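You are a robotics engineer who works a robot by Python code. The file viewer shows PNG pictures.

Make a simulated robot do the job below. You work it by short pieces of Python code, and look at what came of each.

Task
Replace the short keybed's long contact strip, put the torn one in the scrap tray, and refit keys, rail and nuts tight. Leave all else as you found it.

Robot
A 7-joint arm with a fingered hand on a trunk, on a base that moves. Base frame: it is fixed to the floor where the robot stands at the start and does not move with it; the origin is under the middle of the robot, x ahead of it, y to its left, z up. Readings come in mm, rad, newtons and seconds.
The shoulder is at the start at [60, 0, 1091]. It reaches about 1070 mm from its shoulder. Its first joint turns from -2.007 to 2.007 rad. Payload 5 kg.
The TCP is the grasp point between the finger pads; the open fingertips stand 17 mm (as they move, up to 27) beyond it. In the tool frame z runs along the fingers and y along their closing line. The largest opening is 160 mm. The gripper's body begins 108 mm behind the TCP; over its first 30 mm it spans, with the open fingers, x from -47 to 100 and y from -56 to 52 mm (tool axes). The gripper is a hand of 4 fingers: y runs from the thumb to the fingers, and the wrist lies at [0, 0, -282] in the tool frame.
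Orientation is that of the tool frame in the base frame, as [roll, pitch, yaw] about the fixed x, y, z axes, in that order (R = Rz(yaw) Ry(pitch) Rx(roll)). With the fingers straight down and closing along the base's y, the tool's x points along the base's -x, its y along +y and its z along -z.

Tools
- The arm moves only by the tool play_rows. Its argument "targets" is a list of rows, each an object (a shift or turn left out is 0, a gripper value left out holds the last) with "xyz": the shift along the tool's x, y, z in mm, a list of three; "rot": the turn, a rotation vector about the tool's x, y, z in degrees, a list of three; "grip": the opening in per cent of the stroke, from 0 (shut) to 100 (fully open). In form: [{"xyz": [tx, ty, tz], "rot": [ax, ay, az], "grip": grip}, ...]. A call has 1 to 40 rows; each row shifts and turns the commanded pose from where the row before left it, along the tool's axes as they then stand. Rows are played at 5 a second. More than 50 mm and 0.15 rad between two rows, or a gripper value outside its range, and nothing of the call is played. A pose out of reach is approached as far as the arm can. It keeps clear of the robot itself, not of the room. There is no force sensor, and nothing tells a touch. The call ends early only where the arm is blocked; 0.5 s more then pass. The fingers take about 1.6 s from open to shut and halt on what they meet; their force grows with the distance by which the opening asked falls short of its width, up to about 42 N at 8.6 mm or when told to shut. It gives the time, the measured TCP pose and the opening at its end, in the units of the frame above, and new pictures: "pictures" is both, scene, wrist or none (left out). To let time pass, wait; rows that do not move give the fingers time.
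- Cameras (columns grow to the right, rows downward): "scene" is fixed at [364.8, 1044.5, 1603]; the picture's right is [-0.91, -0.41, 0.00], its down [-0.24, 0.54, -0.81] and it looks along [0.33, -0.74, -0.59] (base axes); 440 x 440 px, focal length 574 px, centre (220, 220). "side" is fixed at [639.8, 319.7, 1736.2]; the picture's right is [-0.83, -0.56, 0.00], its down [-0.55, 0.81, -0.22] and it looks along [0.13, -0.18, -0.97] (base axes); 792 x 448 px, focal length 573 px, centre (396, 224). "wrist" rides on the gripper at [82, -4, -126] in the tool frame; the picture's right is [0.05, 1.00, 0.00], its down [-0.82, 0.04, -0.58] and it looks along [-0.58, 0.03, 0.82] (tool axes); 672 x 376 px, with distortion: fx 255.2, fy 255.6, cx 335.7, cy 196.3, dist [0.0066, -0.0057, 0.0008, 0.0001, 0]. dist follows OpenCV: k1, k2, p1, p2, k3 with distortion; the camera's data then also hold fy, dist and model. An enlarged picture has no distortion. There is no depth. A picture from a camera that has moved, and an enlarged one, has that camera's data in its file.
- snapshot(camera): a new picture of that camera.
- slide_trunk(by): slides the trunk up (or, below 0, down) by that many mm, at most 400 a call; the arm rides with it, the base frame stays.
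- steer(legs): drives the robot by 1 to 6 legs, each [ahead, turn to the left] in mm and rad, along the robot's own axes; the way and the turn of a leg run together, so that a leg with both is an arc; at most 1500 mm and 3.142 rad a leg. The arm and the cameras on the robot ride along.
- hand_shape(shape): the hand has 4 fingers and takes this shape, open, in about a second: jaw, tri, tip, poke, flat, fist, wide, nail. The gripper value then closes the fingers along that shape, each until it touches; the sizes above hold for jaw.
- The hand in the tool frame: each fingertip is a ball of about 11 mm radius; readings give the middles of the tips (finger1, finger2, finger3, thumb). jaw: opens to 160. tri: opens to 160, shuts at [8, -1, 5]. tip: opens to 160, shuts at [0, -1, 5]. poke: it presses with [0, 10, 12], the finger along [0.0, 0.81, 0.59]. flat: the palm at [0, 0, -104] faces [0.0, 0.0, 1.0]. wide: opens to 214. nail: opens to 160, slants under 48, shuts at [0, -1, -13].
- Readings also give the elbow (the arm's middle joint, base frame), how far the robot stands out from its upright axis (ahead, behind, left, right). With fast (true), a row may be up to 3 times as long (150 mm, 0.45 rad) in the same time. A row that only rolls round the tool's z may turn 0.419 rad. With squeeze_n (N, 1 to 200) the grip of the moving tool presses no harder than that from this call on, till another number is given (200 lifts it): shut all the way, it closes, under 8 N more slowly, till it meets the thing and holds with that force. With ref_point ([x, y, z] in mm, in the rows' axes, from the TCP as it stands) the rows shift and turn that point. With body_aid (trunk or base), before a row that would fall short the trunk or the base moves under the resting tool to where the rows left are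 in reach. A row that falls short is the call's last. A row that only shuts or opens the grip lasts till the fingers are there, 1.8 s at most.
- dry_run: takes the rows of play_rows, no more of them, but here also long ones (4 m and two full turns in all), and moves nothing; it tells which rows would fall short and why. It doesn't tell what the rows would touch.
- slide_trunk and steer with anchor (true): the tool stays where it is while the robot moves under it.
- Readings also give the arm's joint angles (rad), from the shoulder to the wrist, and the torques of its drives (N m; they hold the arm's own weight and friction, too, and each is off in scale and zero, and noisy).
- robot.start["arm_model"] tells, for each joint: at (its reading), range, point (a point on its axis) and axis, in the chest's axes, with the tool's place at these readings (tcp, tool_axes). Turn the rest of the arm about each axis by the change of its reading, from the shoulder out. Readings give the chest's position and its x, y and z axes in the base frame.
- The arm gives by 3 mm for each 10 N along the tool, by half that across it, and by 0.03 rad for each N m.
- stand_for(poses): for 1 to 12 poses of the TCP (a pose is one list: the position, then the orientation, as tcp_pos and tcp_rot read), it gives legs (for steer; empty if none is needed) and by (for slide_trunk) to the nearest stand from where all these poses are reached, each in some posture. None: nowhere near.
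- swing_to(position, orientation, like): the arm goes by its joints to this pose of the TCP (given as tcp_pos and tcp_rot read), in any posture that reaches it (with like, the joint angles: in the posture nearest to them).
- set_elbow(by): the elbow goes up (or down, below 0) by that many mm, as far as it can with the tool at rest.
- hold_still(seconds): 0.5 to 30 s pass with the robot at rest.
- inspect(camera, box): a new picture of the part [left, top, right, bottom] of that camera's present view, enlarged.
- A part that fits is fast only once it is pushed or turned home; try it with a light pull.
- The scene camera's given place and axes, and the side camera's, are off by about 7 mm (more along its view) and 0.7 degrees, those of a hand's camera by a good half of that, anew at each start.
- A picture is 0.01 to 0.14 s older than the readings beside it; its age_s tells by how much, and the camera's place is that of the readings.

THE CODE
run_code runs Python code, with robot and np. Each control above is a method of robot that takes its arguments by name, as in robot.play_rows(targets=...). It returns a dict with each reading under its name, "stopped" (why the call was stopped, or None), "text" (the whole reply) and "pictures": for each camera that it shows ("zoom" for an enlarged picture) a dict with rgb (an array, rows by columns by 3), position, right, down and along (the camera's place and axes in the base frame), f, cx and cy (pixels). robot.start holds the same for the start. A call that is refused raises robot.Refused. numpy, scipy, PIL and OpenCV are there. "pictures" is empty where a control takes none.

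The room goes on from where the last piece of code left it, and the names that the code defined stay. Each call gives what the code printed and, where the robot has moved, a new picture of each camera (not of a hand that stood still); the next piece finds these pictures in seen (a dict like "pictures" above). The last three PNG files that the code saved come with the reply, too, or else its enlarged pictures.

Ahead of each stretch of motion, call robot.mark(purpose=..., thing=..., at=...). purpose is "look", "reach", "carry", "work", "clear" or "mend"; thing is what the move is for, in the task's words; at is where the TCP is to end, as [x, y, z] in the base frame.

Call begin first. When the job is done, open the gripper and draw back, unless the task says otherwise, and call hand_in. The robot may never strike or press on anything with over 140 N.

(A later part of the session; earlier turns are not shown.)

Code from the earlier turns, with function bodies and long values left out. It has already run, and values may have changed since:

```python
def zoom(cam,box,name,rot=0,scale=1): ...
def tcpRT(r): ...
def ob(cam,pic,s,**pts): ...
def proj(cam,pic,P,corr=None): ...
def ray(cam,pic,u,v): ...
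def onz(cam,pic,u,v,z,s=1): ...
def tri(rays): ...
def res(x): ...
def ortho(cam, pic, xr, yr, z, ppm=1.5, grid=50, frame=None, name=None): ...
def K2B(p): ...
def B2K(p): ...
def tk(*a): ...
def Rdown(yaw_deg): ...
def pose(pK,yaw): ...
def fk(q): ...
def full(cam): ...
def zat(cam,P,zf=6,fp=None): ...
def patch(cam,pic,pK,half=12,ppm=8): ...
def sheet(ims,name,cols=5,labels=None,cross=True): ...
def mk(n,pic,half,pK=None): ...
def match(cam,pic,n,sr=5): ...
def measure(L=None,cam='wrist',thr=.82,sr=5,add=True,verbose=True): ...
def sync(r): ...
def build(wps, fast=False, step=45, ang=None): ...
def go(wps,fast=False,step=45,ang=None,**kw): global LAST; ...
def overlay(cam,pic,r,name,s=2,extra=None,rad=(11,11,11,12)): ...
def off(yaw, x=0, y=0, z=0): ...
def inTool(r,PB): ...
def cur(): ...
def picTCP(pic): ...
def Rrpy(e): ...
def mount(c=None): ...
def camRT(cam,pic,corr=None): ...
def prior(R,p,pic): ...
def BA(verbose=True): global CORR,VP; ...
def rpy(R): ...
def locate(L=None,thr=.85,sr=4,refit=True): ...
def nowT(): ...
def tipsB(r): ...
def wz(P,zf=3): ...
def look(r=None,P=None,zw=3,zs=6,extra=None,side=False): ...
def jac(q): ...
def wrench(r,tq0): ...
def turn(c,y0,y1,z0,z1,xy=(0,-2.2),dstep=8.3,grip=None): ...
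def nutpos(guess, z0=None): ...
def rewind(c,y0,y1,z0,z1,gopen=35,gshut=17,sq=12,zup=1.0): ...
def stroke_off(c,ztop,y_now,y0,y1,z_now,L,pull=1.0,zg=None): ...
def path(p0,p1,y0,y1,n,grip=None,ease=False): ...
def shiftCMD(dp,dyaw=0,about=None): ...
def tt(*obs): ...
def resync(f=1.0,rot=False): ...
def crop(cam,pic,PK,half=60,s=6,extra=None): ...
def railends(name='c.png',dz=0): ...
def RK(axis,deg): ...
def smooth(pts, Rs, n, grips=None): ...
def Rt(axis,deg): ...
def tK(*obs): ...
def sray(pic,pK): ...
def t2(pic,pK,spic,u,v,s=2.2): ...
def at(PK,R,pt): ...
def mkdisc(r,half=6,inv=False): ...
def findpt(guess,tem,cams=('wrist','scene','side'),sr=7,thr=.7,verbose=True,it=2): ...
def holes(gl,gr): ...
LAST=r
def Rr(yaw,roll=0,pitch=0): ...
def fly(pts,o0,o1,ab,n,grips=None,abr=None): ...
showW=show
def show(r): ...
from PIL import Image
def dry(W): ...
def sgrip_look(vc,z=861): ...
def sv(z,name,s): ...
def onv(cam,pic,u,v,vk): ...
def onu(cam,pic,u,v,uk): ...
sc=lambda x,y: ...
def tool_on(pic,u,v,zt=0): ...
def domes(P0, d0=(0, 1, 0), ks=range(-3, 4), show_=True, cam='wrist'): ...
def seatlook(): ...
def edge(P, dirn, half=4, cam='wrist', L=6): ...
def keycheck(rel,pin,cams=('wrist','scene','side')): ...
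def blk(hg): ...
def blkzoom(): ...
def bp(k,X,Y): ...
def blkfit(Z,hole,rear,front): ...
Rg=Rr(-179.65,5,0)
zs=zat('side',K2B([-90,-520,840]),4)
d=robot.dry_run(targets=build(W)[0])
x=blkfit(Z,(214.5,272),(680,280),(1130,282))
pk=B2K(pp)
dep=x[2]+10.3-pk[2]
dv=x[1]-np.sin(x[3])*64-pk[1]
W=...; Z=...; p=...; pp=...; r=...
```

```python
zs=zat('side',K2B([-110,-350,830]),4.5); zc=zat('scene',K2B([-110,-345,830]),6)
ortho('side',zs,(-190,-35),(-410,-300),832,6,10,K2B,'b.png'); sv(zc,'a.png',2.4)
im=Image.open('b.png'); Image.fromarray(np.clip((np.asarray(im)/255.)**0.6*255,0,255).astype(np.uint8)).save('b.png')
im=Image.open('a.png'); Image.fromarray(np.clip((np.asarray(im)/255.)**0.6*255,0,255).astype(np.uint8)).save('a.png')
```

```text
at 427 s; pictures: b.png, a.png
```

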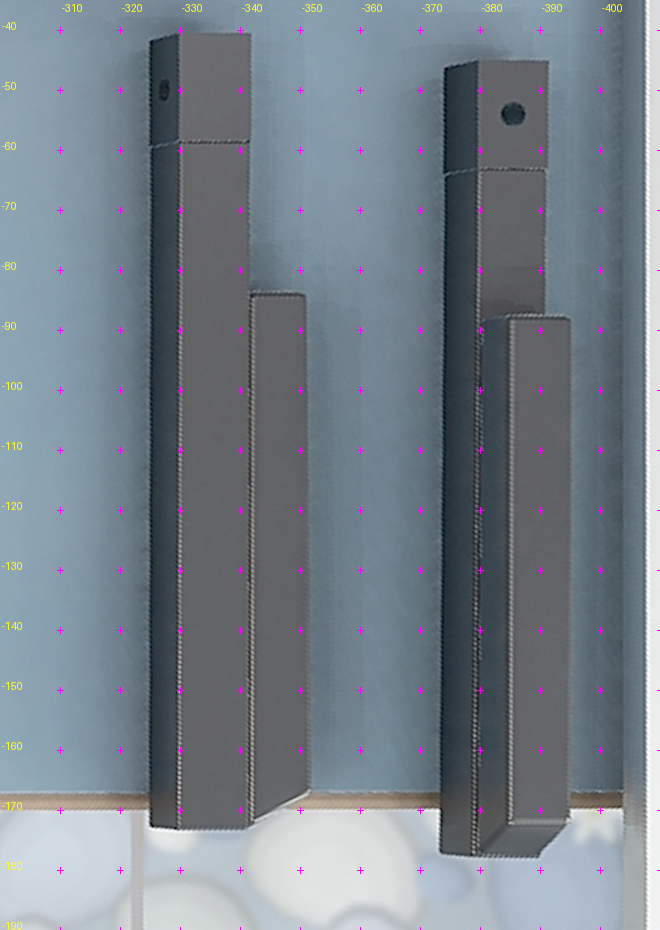

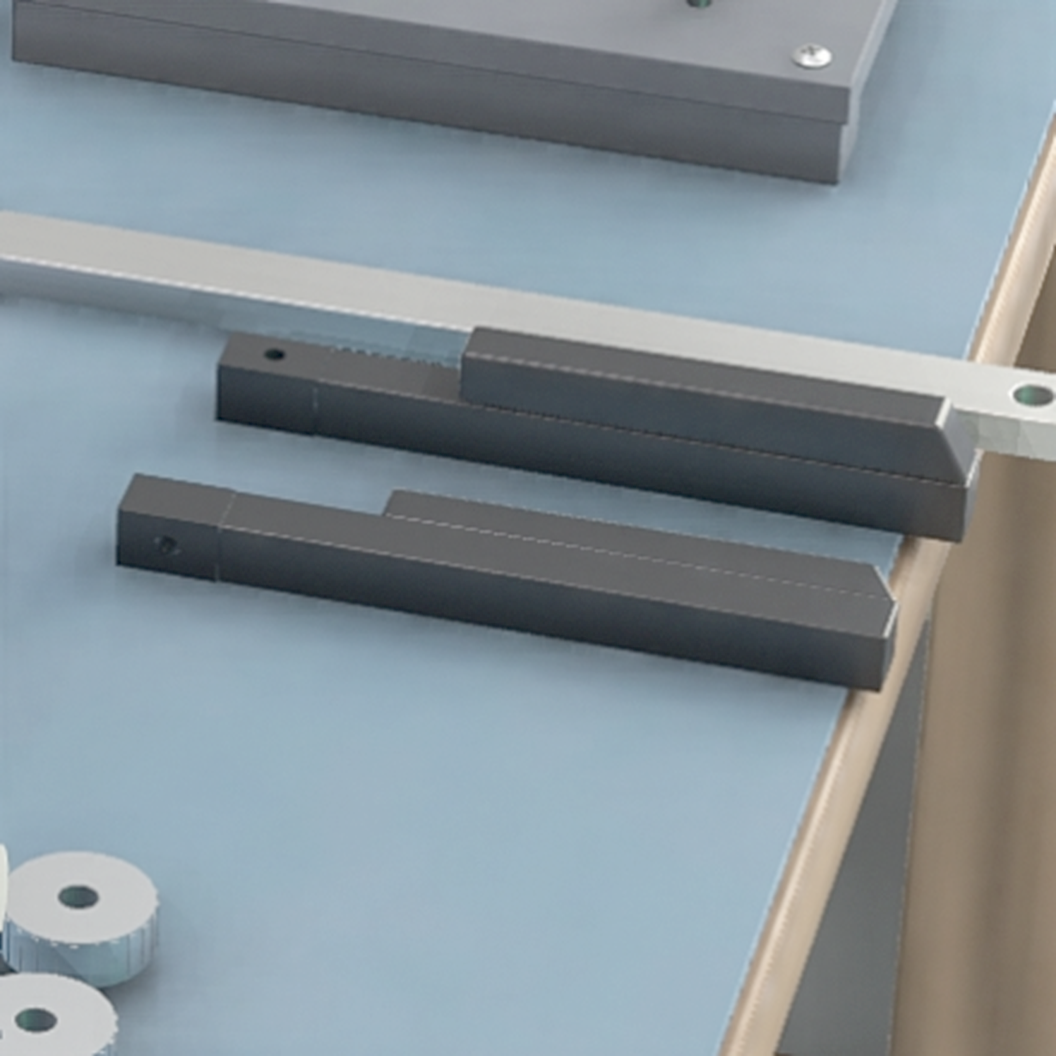

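```python
Rg=Rr(-180,8,0); TB=np.array([0,-52,3.5])
pt=at([-114,-324.9,848],Rg,TB)-np.array([-0.8,1.2,-2.0]); print(pt)
robot.mark(purpose='mend',thing='black key G#',at=[float(a) for a in K2B(pt)])
p=cur()
W=fly([p,p+[-3,-15,14],(pt[0],pt[1],905),pt],(-179.7,7,0),(-180,8,0),(0.1,0.8),17,grips=([0,0.15,0.7,1],[0,5,78,78]))
showW(W[-6:])
d=robot.dry_run(targets=build(W)[0]); print(d['text'][:200])
if 'every row' in d['text']:
    r=go(W)
    print(B2K(tipsB(r)))
    a,b,c=look(P=[-114,-328,838],zw=3,zs=6)
```

```text
[-113.2  -377.11  860.7 ]
[-103.3 -323.6  905.1] 325.3 0.9 78.0
[-108.4 -351.4  905. ] 28.3 0.1 78.0
[-112.2 -371.8  900.8] 21.1 0.0 78.0
[-113.2 -376.8  885.4] 16.2 0.0 78.0
[-113.2 -377.1  870.2] 15.2 0.0 78.0
[-113.2 -377.1  860.7] 9.5 0.0 78.0
every row is in reach
fingertips at the last pose, as now bent (base frame): [[758.0, -206.0, 868.0], [718.0, -120.0, 873.0], [699.0, -213.0, 868.0], [716.0, -102.0, 871.0]]
t 430.9 K [-113.54 -374.89  858.6 ] rpy [  7.83  -0.06 179.8 ] w 77.3 stop None
  q [ 1.16  0.48  0.23  1.99 -0.58  0.76  1.2 ] tq [  0.25 -32.97  -1.76  -8.98  -0.26  -0.1   -0.21] tips [[30.2, 124.4, -14.5], [0.0, 50.2, 6.0], [-29.9, 125.6, -15.2], [-0.6, -51.2, 3.9]]
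  rows 17 err K [-0.34  2.22 -2.1 ] rot [ 0.17  0.06 -0.2 ]
[[ -84.05 -496.75  890.24]
 [-114.03 -425.96  859.78]
 [-144.15 -497.66  891.09]
 [-114.33 -325.23  847.99]]
at 431 s; pictures: scene, wrist, side, a.png, b.png
```

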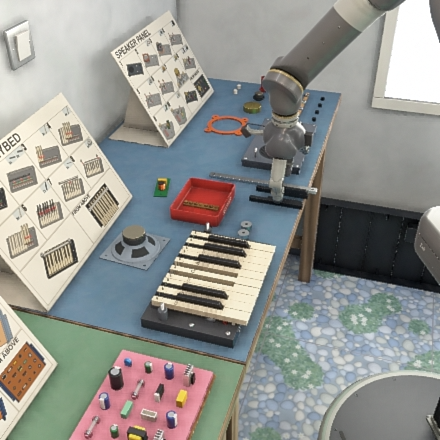

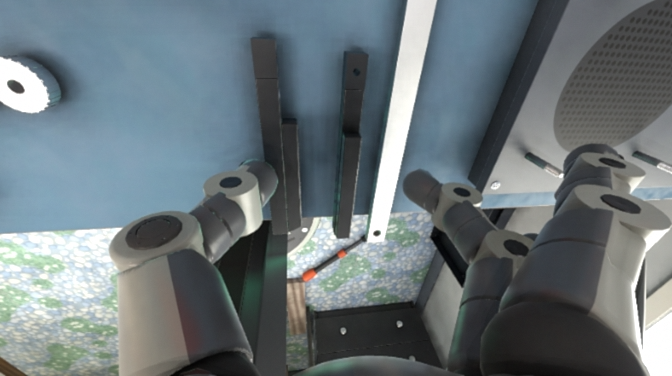

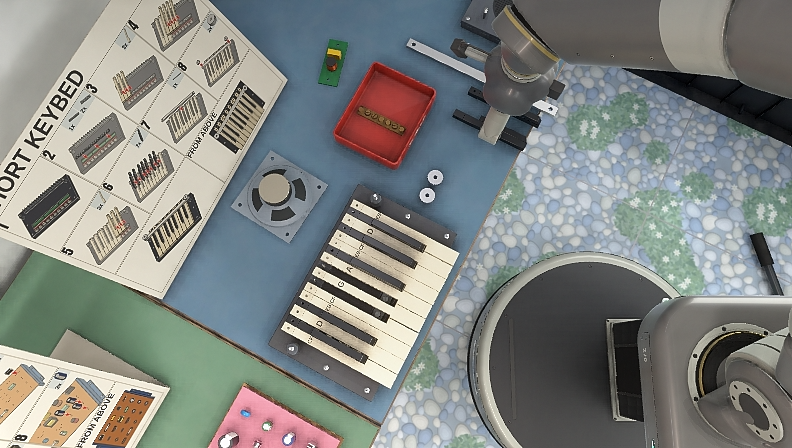

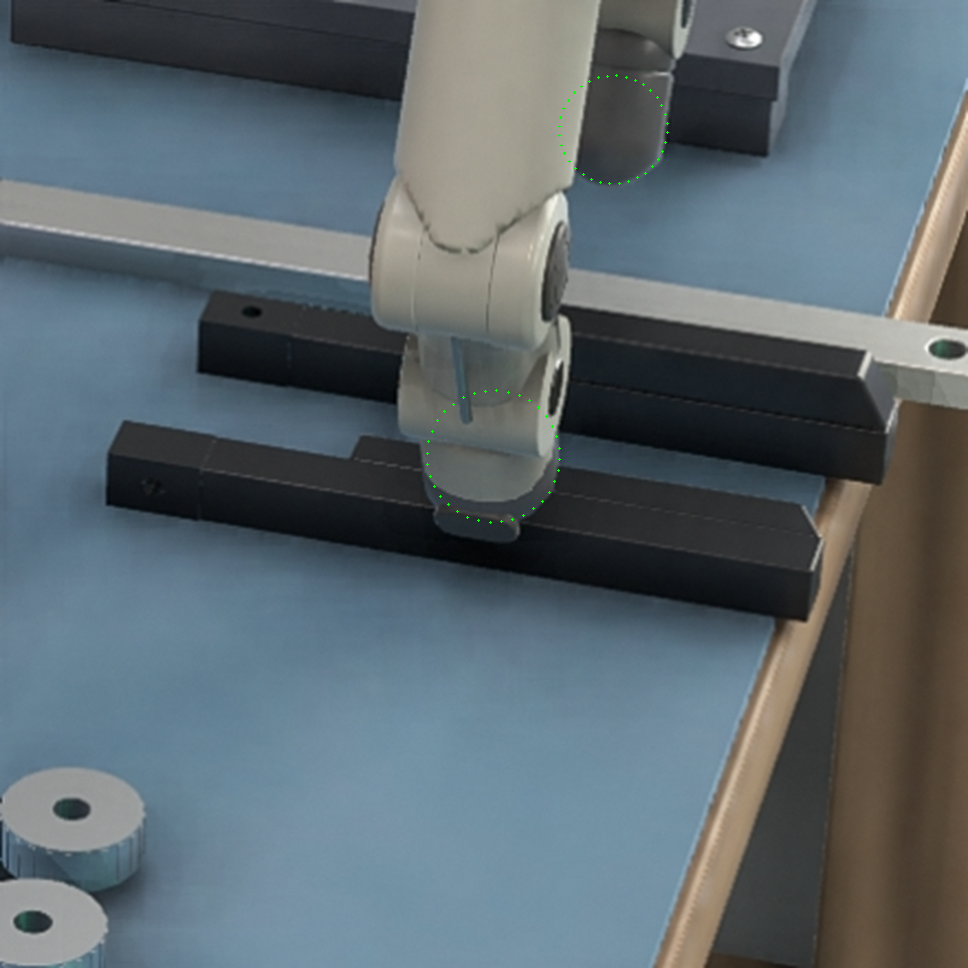

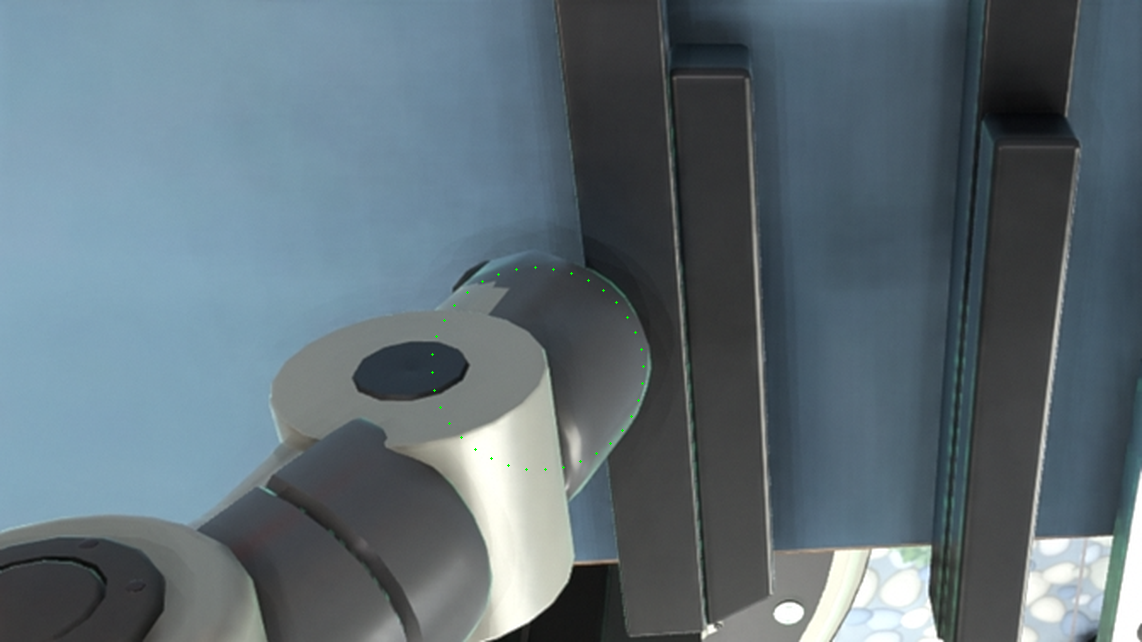

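```python
print('left edge',edge([-80,-330,832],'v',3),edge([-165,-330,832],'v',3,L=4),'side cam',edge([-55,-330,832],'v',2,cam='side'))
print('rear end',edge([-40.7,-335.5,832],'u',3,L=4),edge([-40.7,-335.5,832],'u',3,cam='side',L=4),'front end',edge([-173,-335.5,832],'u',3,L=4),edge([-173,-335.5,832],'u',3,cam='side',L=4))
print('scene left edge',edge([-70,-330,832],'v',3,cam='scene'))
```

```text
left edge (-329.72, 3.2) (-329.44, -3.9) side cam (-329.88, -2.8)
rear end (-40.18, -2.4) (-40.5, 1.5) front end (-173.28, 6.3) (-173.44, -10.2)
scene left edge (-328.88, -1.5)
at 431 s; pictures: 2072_zoom.png, 2073_zoom.png, 2074_zoom.png
```

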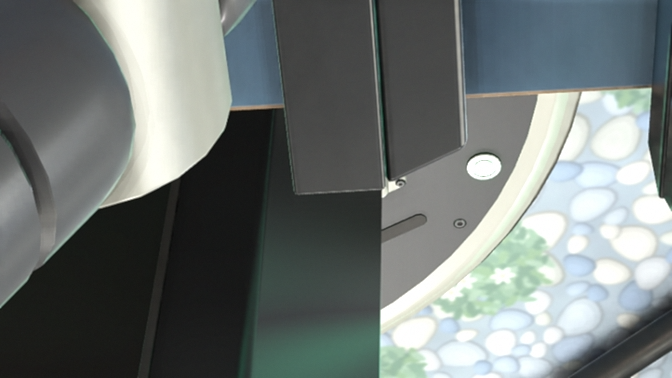

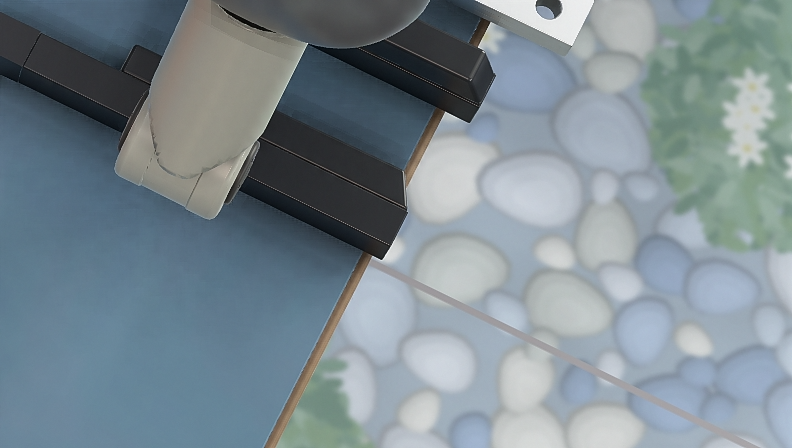

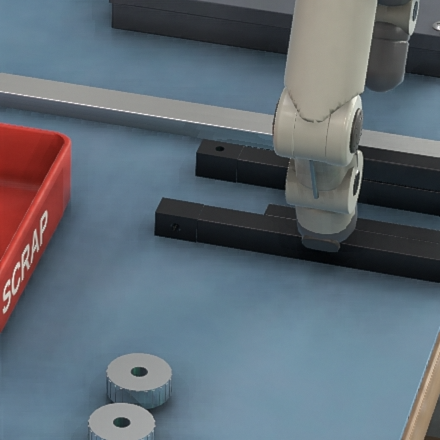

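```python
p=cur(); b0=np.array([4.4,848.0])
W=[]
for dv,z in ((4.8,845.5),(4.9,843.2),(4.9,842.5),(7,842.3),(9.5,841.6),(12,840.5),(14.5,839.5),(17,838.6),(19.5,837.9)):
    W.append((p+[0,dv-b0[0],z-b0[1]],None,None,1))
r=go(W)
print(B2K(tipsB(r))[3])
a,b,c=look(P=[-114,-325,834],zw=2.2,zs=6)
```

```text
t 433.2 K [-114.24 -360.72  850.1 ] rpy [  7.83   0.   179.8 ] w 78.3 stop None
  q [ 1.12  0.48  0.22  2.02 -0.58  0.73  1.25] tq [  0.11 -32.4   -1.72  -8.63  -0.28  -0.11  -0.19] tips [[30.2, 124.4, -14.5], [0.0, 50.2, 6.0], [-29.9, 125.6, -15.2], [0.4, -52.4, 4.4]]
  rows 9 err K [-1.04  1.29 -0.5 ] rot [ 0.17 -0.   -0.2 ]
[-113.76 -309.68  838.08]
at 433 s; pictures: scene, wrist, side, a.png, b.png
```

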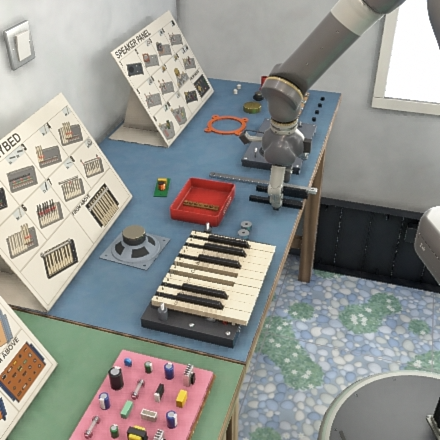

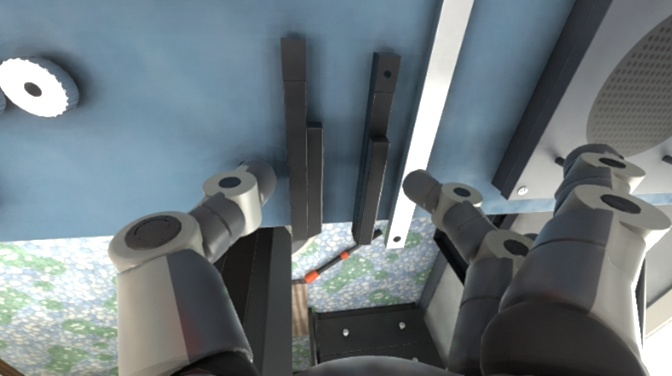

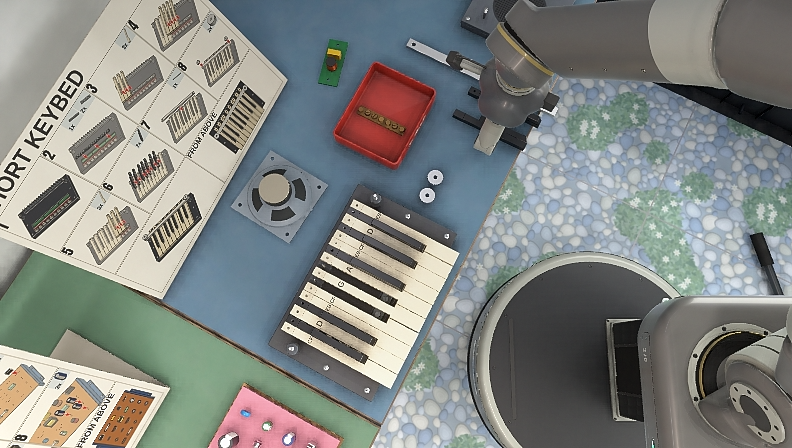

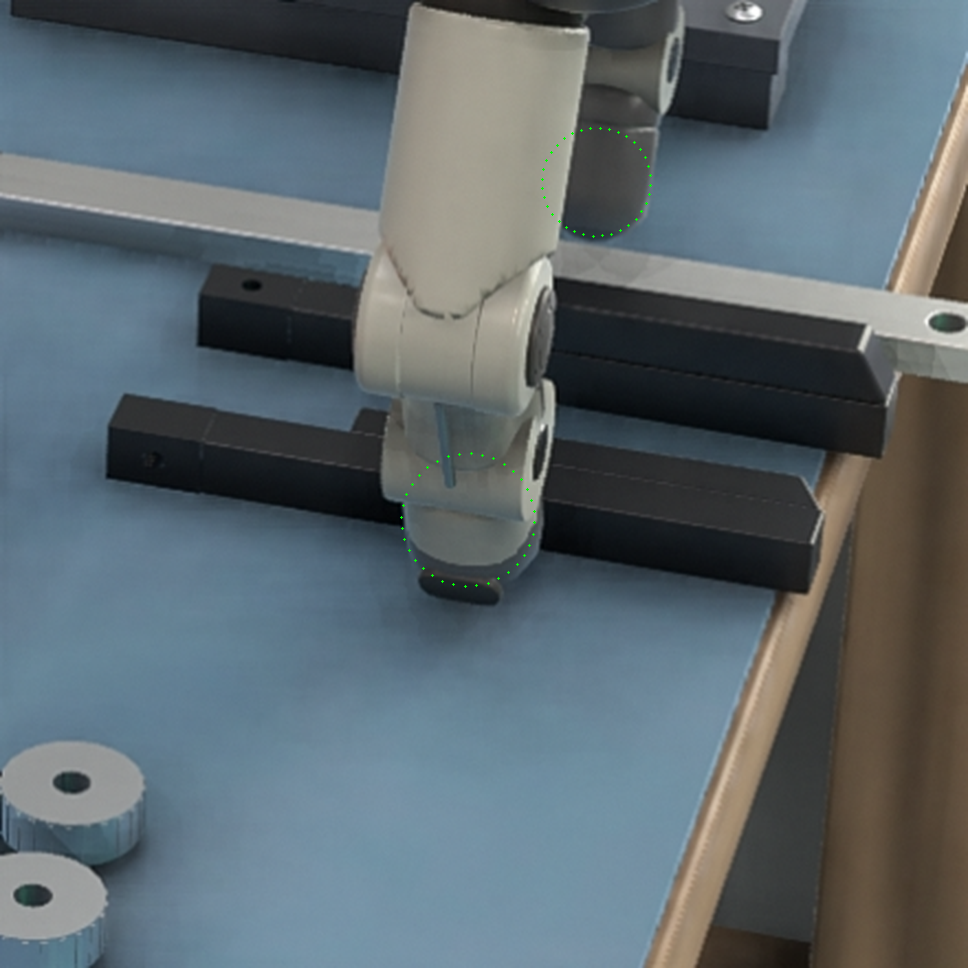

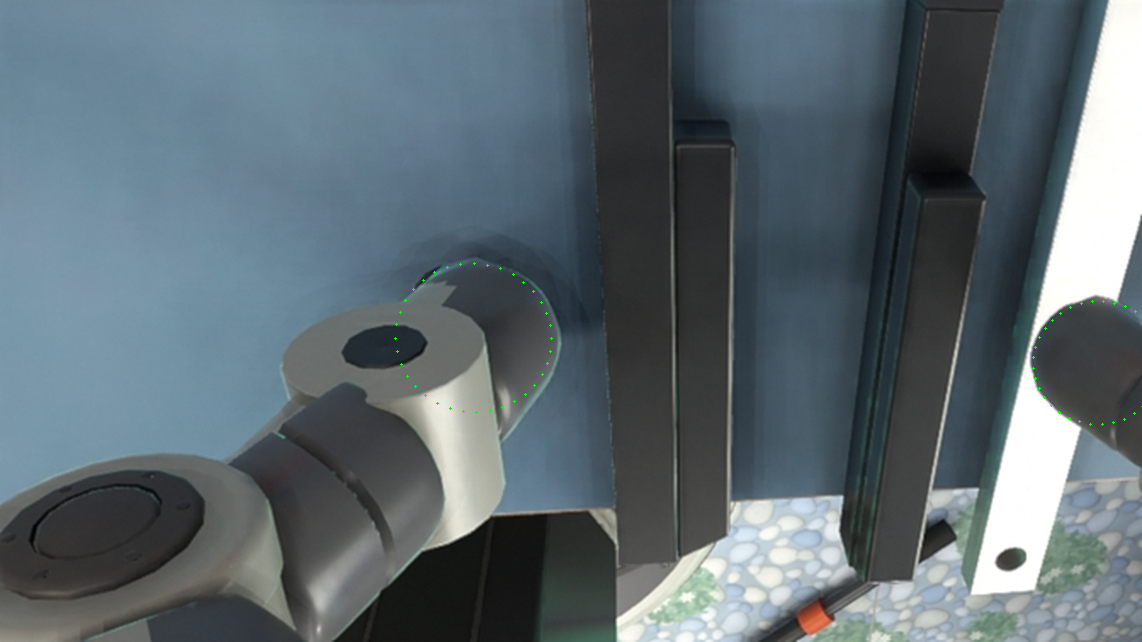

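```python
import inspect as _i
print(cur())
print({k:v for k,v in LAST.items() if k not in('pictures','text')})
```

```text
[-113.2  -362.01  850.6 ]
{'stopped': None, 'time': 433.2, 'tcp_pos': [716.3, -101.2, 850.1], 'tcp_rot': [3.005, 0.0, 0.11], 'width': 78.3, 'shape': 'nail', 'fingertips': [[30.2, 124.4, -14.5], [0.0, 50.2, 6.0], [-29.9, 125.6, -15.2], [0.4, -52.4, 4.4]], 'joint angles': [1.121, 0.483, 0.22, 2.019, -0.579, 0.726, 1.253], 'joint torques': [0.11, -32.4, -1.72, -8.63, -0.28, -0.11, -0.19], 'elbow': [446.8, -1.4, 1414.2], "joints allow a turn about the tool's z of": [3.84, -4.538], 'trunk travel left (down, up)': [-700.0, 290.0], 'robot x, y, heading': [207.2, 63.1, 0.595], 'stands out': [439.0, 302.0, 345.0, 561.0], 'chest position': [208.2, 63.5, 1091.4], 'chest axes': [[0.8285, 0.5601, 0.0], [-0.5601, 0.8285, 0.0], [0.0, 0.0, 1.0]]}
at 433 s; pictures: none, as the robot has not moved
```

```python
a,b,c=look(P=(-113,-330,832),zw=2.5,zs=6,side=True)
print(B2K(tipsB(LAST)))
```

```text
[[ -84.58 -482.31  881.12]
 [-114.51 -411.52  850.58]
 [-144.69 -483.2   881.89]
 [-113.76 -309.68  838.08]]
at 433 s; pictures: a.png, b.png, c.png
```

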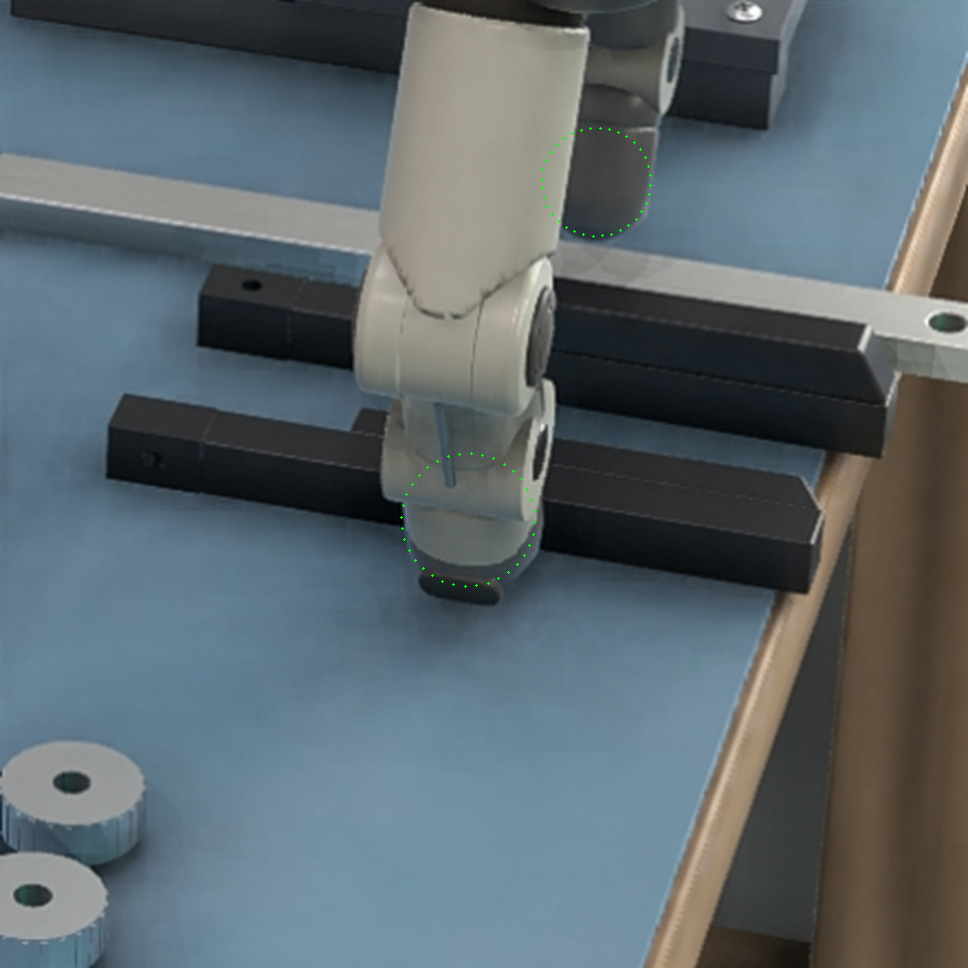

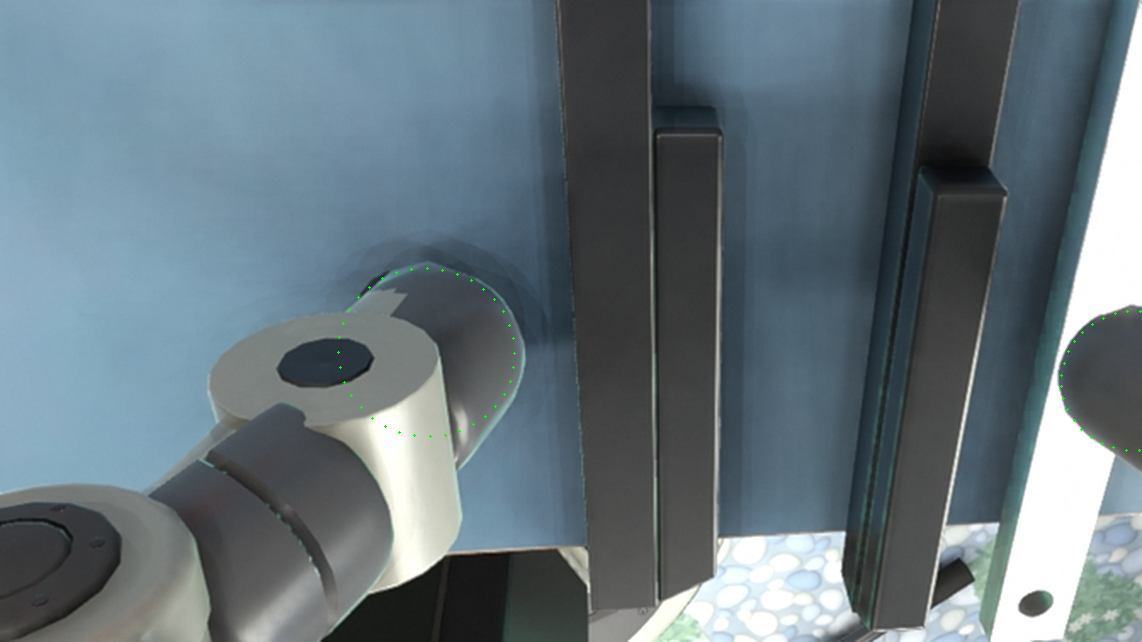

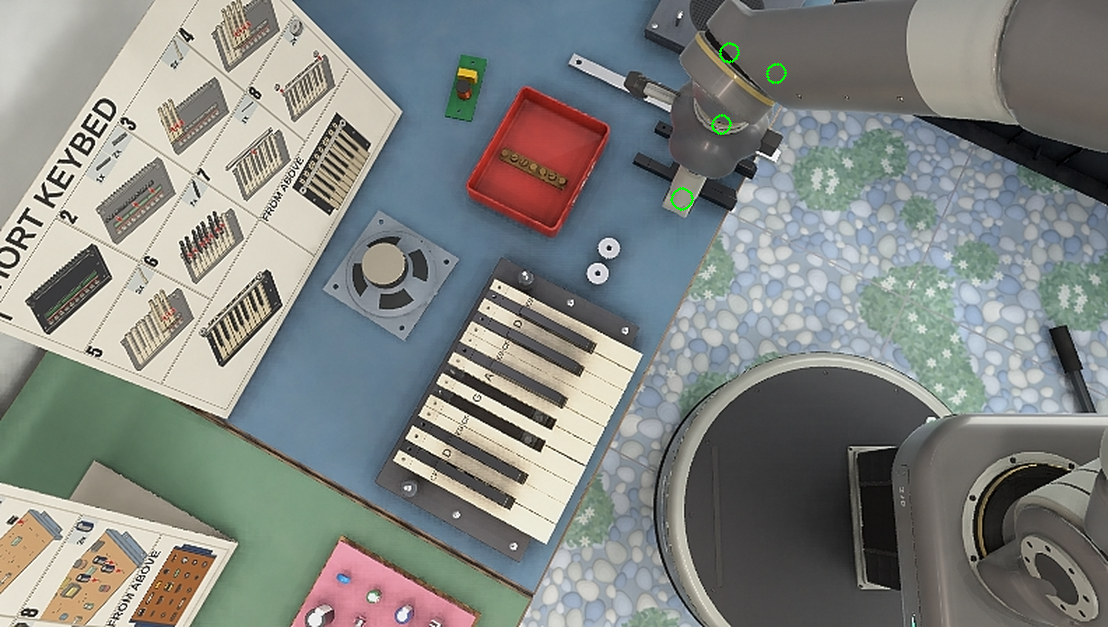

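```python
OFFB=np.array([-0.56,52.33,-12.52])
def ballwp(v,z,u=-113.8): return (np.array([u,v,z])-OFFB,None,None,1)
robot.mark(purpose='mend',thing='black key G#',at=K2B(ballwp(-325.7,841.3)[0]).tolist())
r=go([ballwp(-312,844),ballwp(-319,848),ballwp(-325,847),ballwp(-325.7,844),ballwp(-325.7,842),ballwp(-325.7,841.3)])
print(r['joint torques'],r['fingertips'])
locate(refit=False); print(B2K(tipsB(LAST)))
a,b,c=look(P=(-113,-330,832),zw=3,zs=6)
```

```text
t 434.5 K [-114.07 -377.75  852.2 ] rpy [  7.71   0.11 179.86] w 78.2 stop None
  q [ 1.15  0.49  0.22  1.99 -0.57  0.74  1.2 ] tq [  0.87 -31.13  -1.68  -8.43  -0.23   0.19  -0.31] tips [[30.2, 124.4, -14.5], [0.0, 50.2, 6.0], [-29.9, 125.6, -15.2], [0.4, -52.4, 4.4]]
  rows 6 err K [-0.83  0.28 -1.62] rot [ 0.29 -0.11 -0.14]
[0.87, -31.13, -1.68, -8.43, -0.23, 0.19, -0.31] [[30.2, 124.4, -14.5], [0.0, 50.2, 6.0], [-29.9, 125.6, -15.2], [0.4, -52.4, 4.4]]
located by [] K [-114.32 -377.5   852.61] rpy [  7.73   0.12 179.89] minus cmd [-1.08  0.53 -1.21]
[[ -84.41 -498.88  883.77]
 [-114.41 -428.06  853.41]
 [-144.51 -499.86  884.5 ]
 [-113.8  -326.17  841.2 ]]
at 435 s; pictures: scene, wrist, side, a.png, b.png
```

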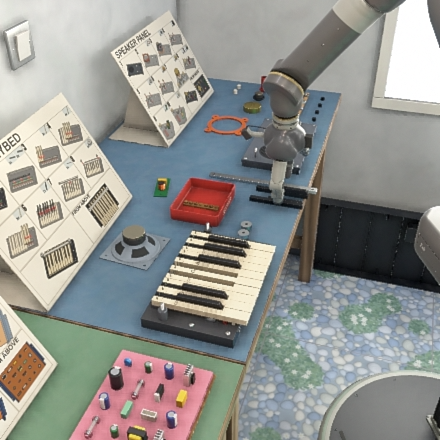

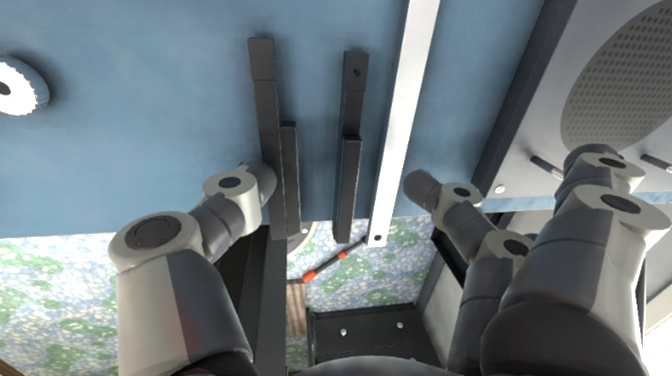

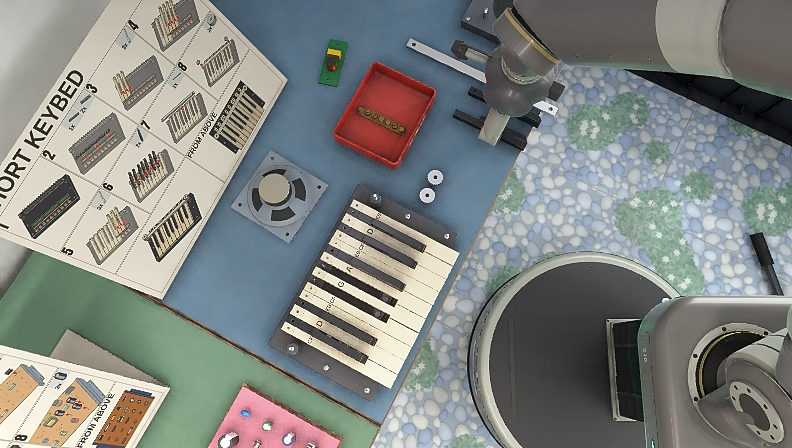

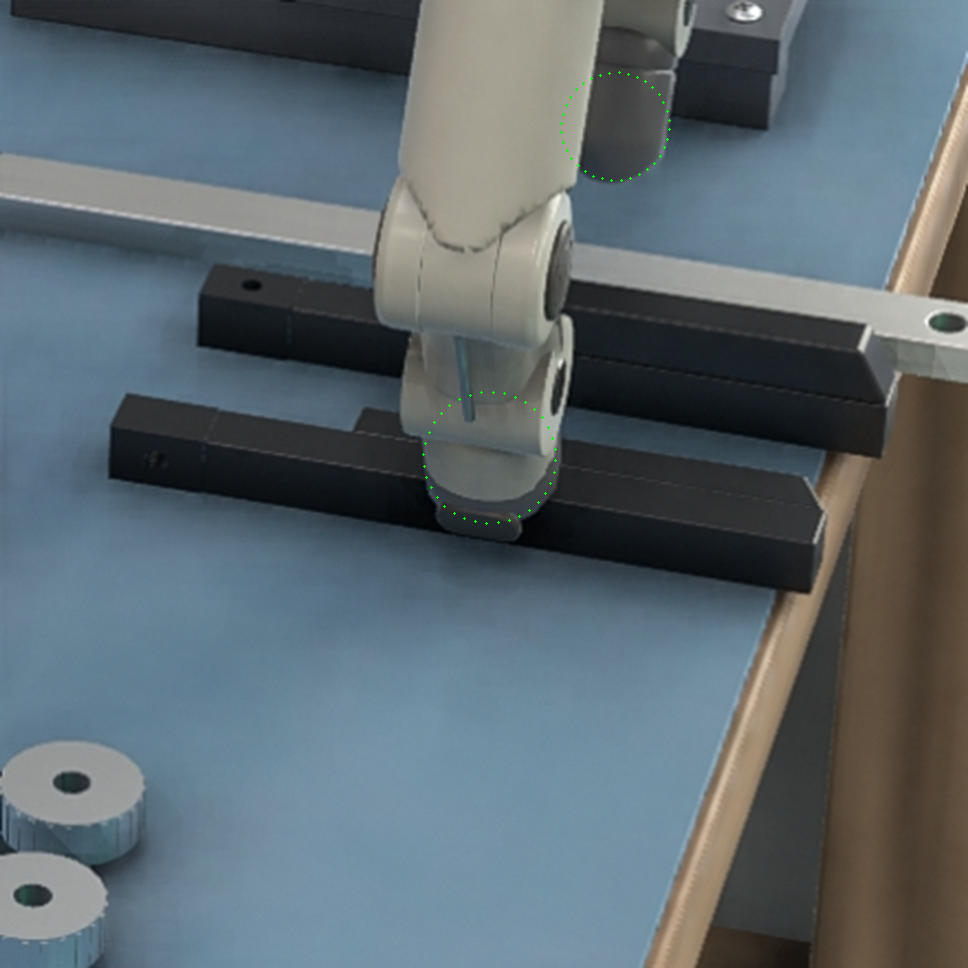

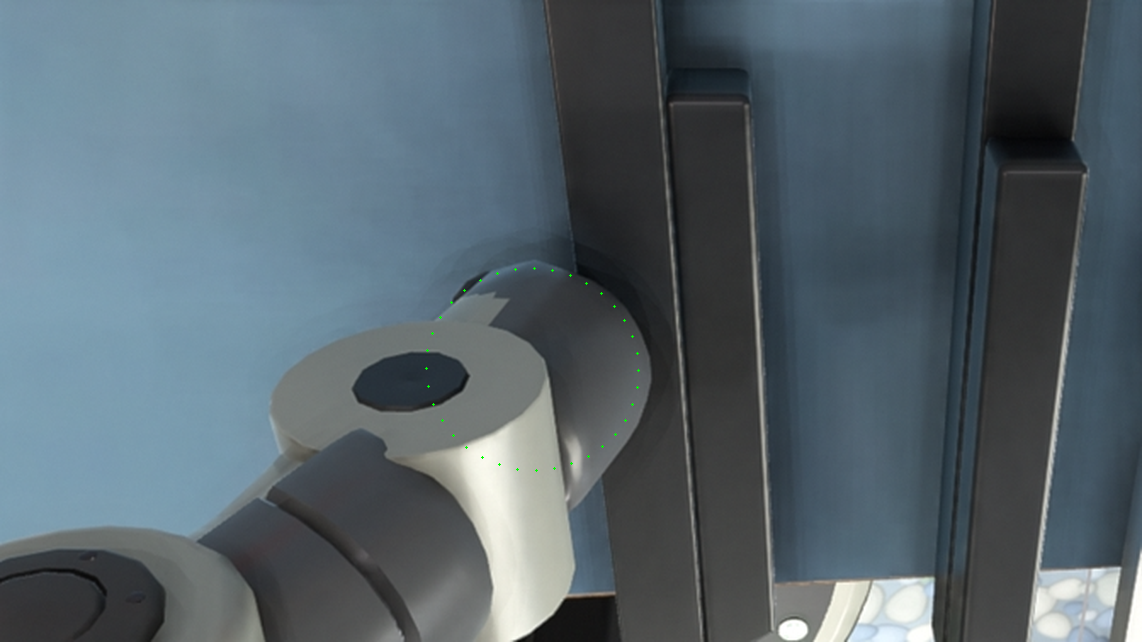

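```python
r=go([ballwp(-325.2,840.7),ballwp(-323.3,840.4),ballwp(-321.3,840.0),ballwp(-319.3,839.3),ballwp(-317.5,838.7)])
print(r['joint torques'],r['fingertips'])
locate(refit=False); print(B2K(tipsB(LAST)))
a,b,c=look(P=(-113,-330,832),zw=3,zs=6)
```

```text
t 436.0 K [-112.68 -368.24  852.  ] rpy [  7.65   0.11 179.86] w 79.7 stop None
  q [ 1.16  0.49  0.24  2.   -0.59  0.74  1.24] tq [  0.33 -30.28  -2.    -8.23  -0.3   -0.3   -0.23] tips [[30.2, 124.4, -14.5], [0.0, 50.2, 6.0], [-29.9, 125.6, -15.2], [-0.4, -52.7, 4.4]]
  rows 5 err K [0.56 1.59 0.78] rot [ 0.35 -0.12 -0.14]
[0.33, -30.28, -2.0, -8.23, -0.3, -0.3, -0.23] [[30.2, 124.4, -14.5], [0.0, 50.2, 6.0], [-29.9, 125.6, -15.2], [-0.4, -52.7, 4.4]]
located by [] K [-113.26 -368.64  851.39] rpy [  7.68   0.13 179.92] minus cmd [-0.02  1.19  0.17]
[[ -83.29 -490.03  882.44]
 [-113.33 -419.19  852.15]
 [-143.39 -491.04  883.17]
 [-113.57 -317.    839.99]]
at 436 s; pictures: scene, wrist, side, a.png, b.png
```

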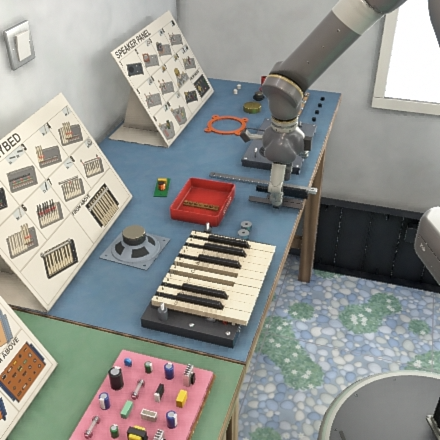

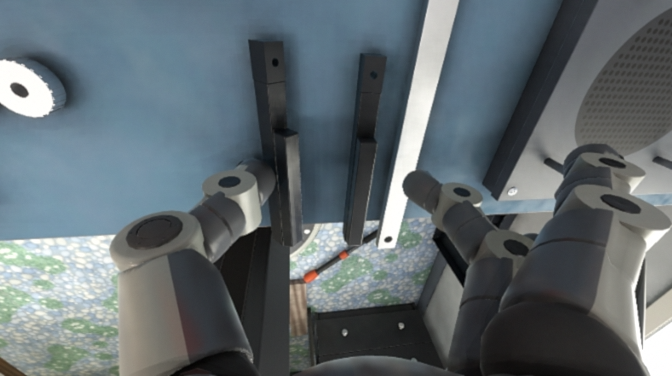

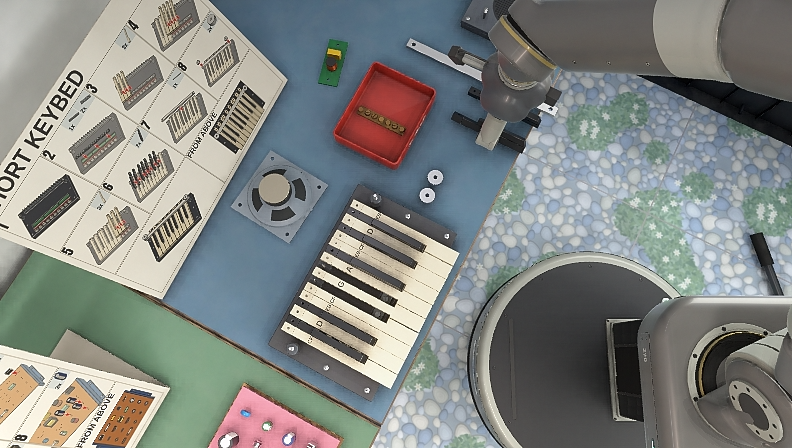

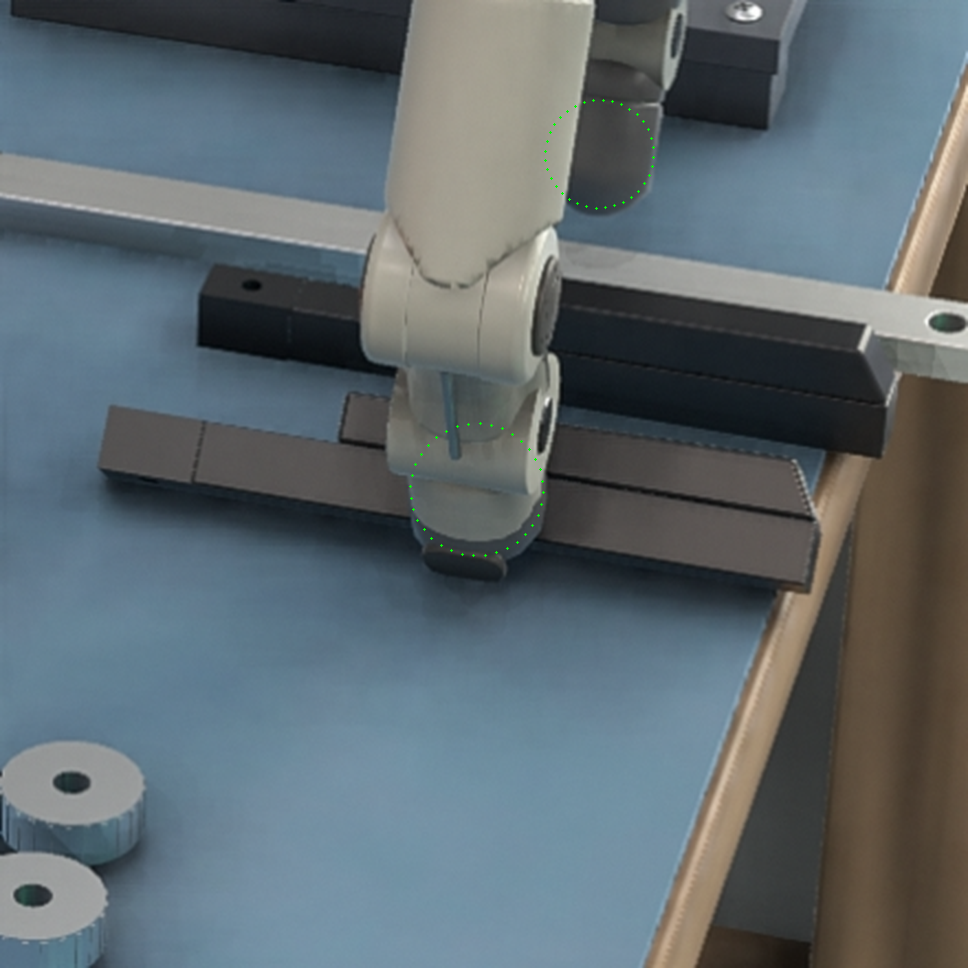

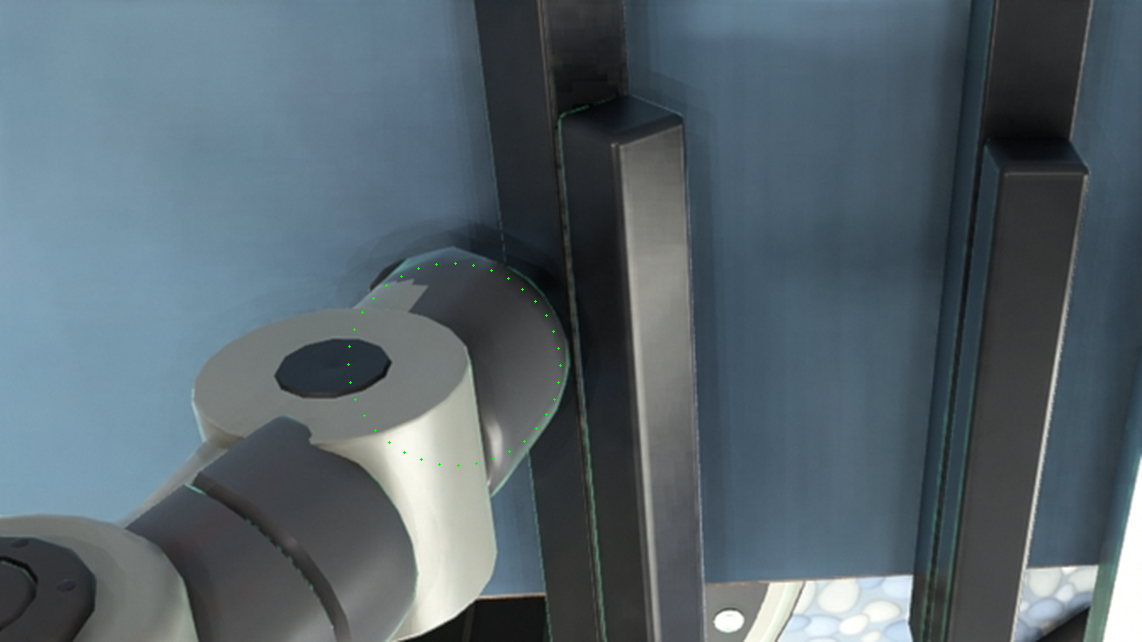

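```python
r=go([ballwp(-315.8,837.8),ballwp(-314,837.0),ballwp(-312.2,836.4),ballwp(-310.3,836.1),ballwp(-308.5,836.1),ballwp(-306.5,836.6),ballwp(-304.5,838)])
print(r['joint torques'],r['fingertips'])
locate(refit=False); print(B2K(tipsB(LAST)))
a,b,c=look(P=(-113,-330,832),zw=2,zs=6)
```

```text
t 437.8 K [-114.16 -355.6   848.  ] rpy [  7.94   0.06 179.92] w 74.8 stop None
  q [ 1.13  0.48  0.24  2.02 -0.6   0.73  1.28] tq [  0.34 -31.92  -1.3   -8.68  -0.18   0.08  -0.24] tips [[30.2, 124.4, -14.5], [0.0, 50.2, 6.0], [-29.9, 125.6, -15.2], [-0.4, -51.3, 4.6]]
  rows 7 err K [-0.92  1.23 -2.52] rot [ 0.06 -0.06 -0.08]
[0.34, -31.92, -1.3, -8.68, -0.18, 0.08, -0.24] [[30.2, 124.4, -14.5], [0.0, 50.2, 6.0], [-29.9, 125.6, -15.2], [-0.4, -51.3, 4.6]]
located by [] K [-113.99 -355.26  848.26] rpy [  7.98   0.08 179.9 ] minus cmd [-0.75  1.57 -2.26]
[[ -84.04 -476.49  879.93]
 [-114.08 -405.81  849.29]
 [-144.14 -477.48  880.71]
 [-114.29 -305.09  836.58]]
at 438 s; pictures: scene, wrist, side, a.png, b.png
```

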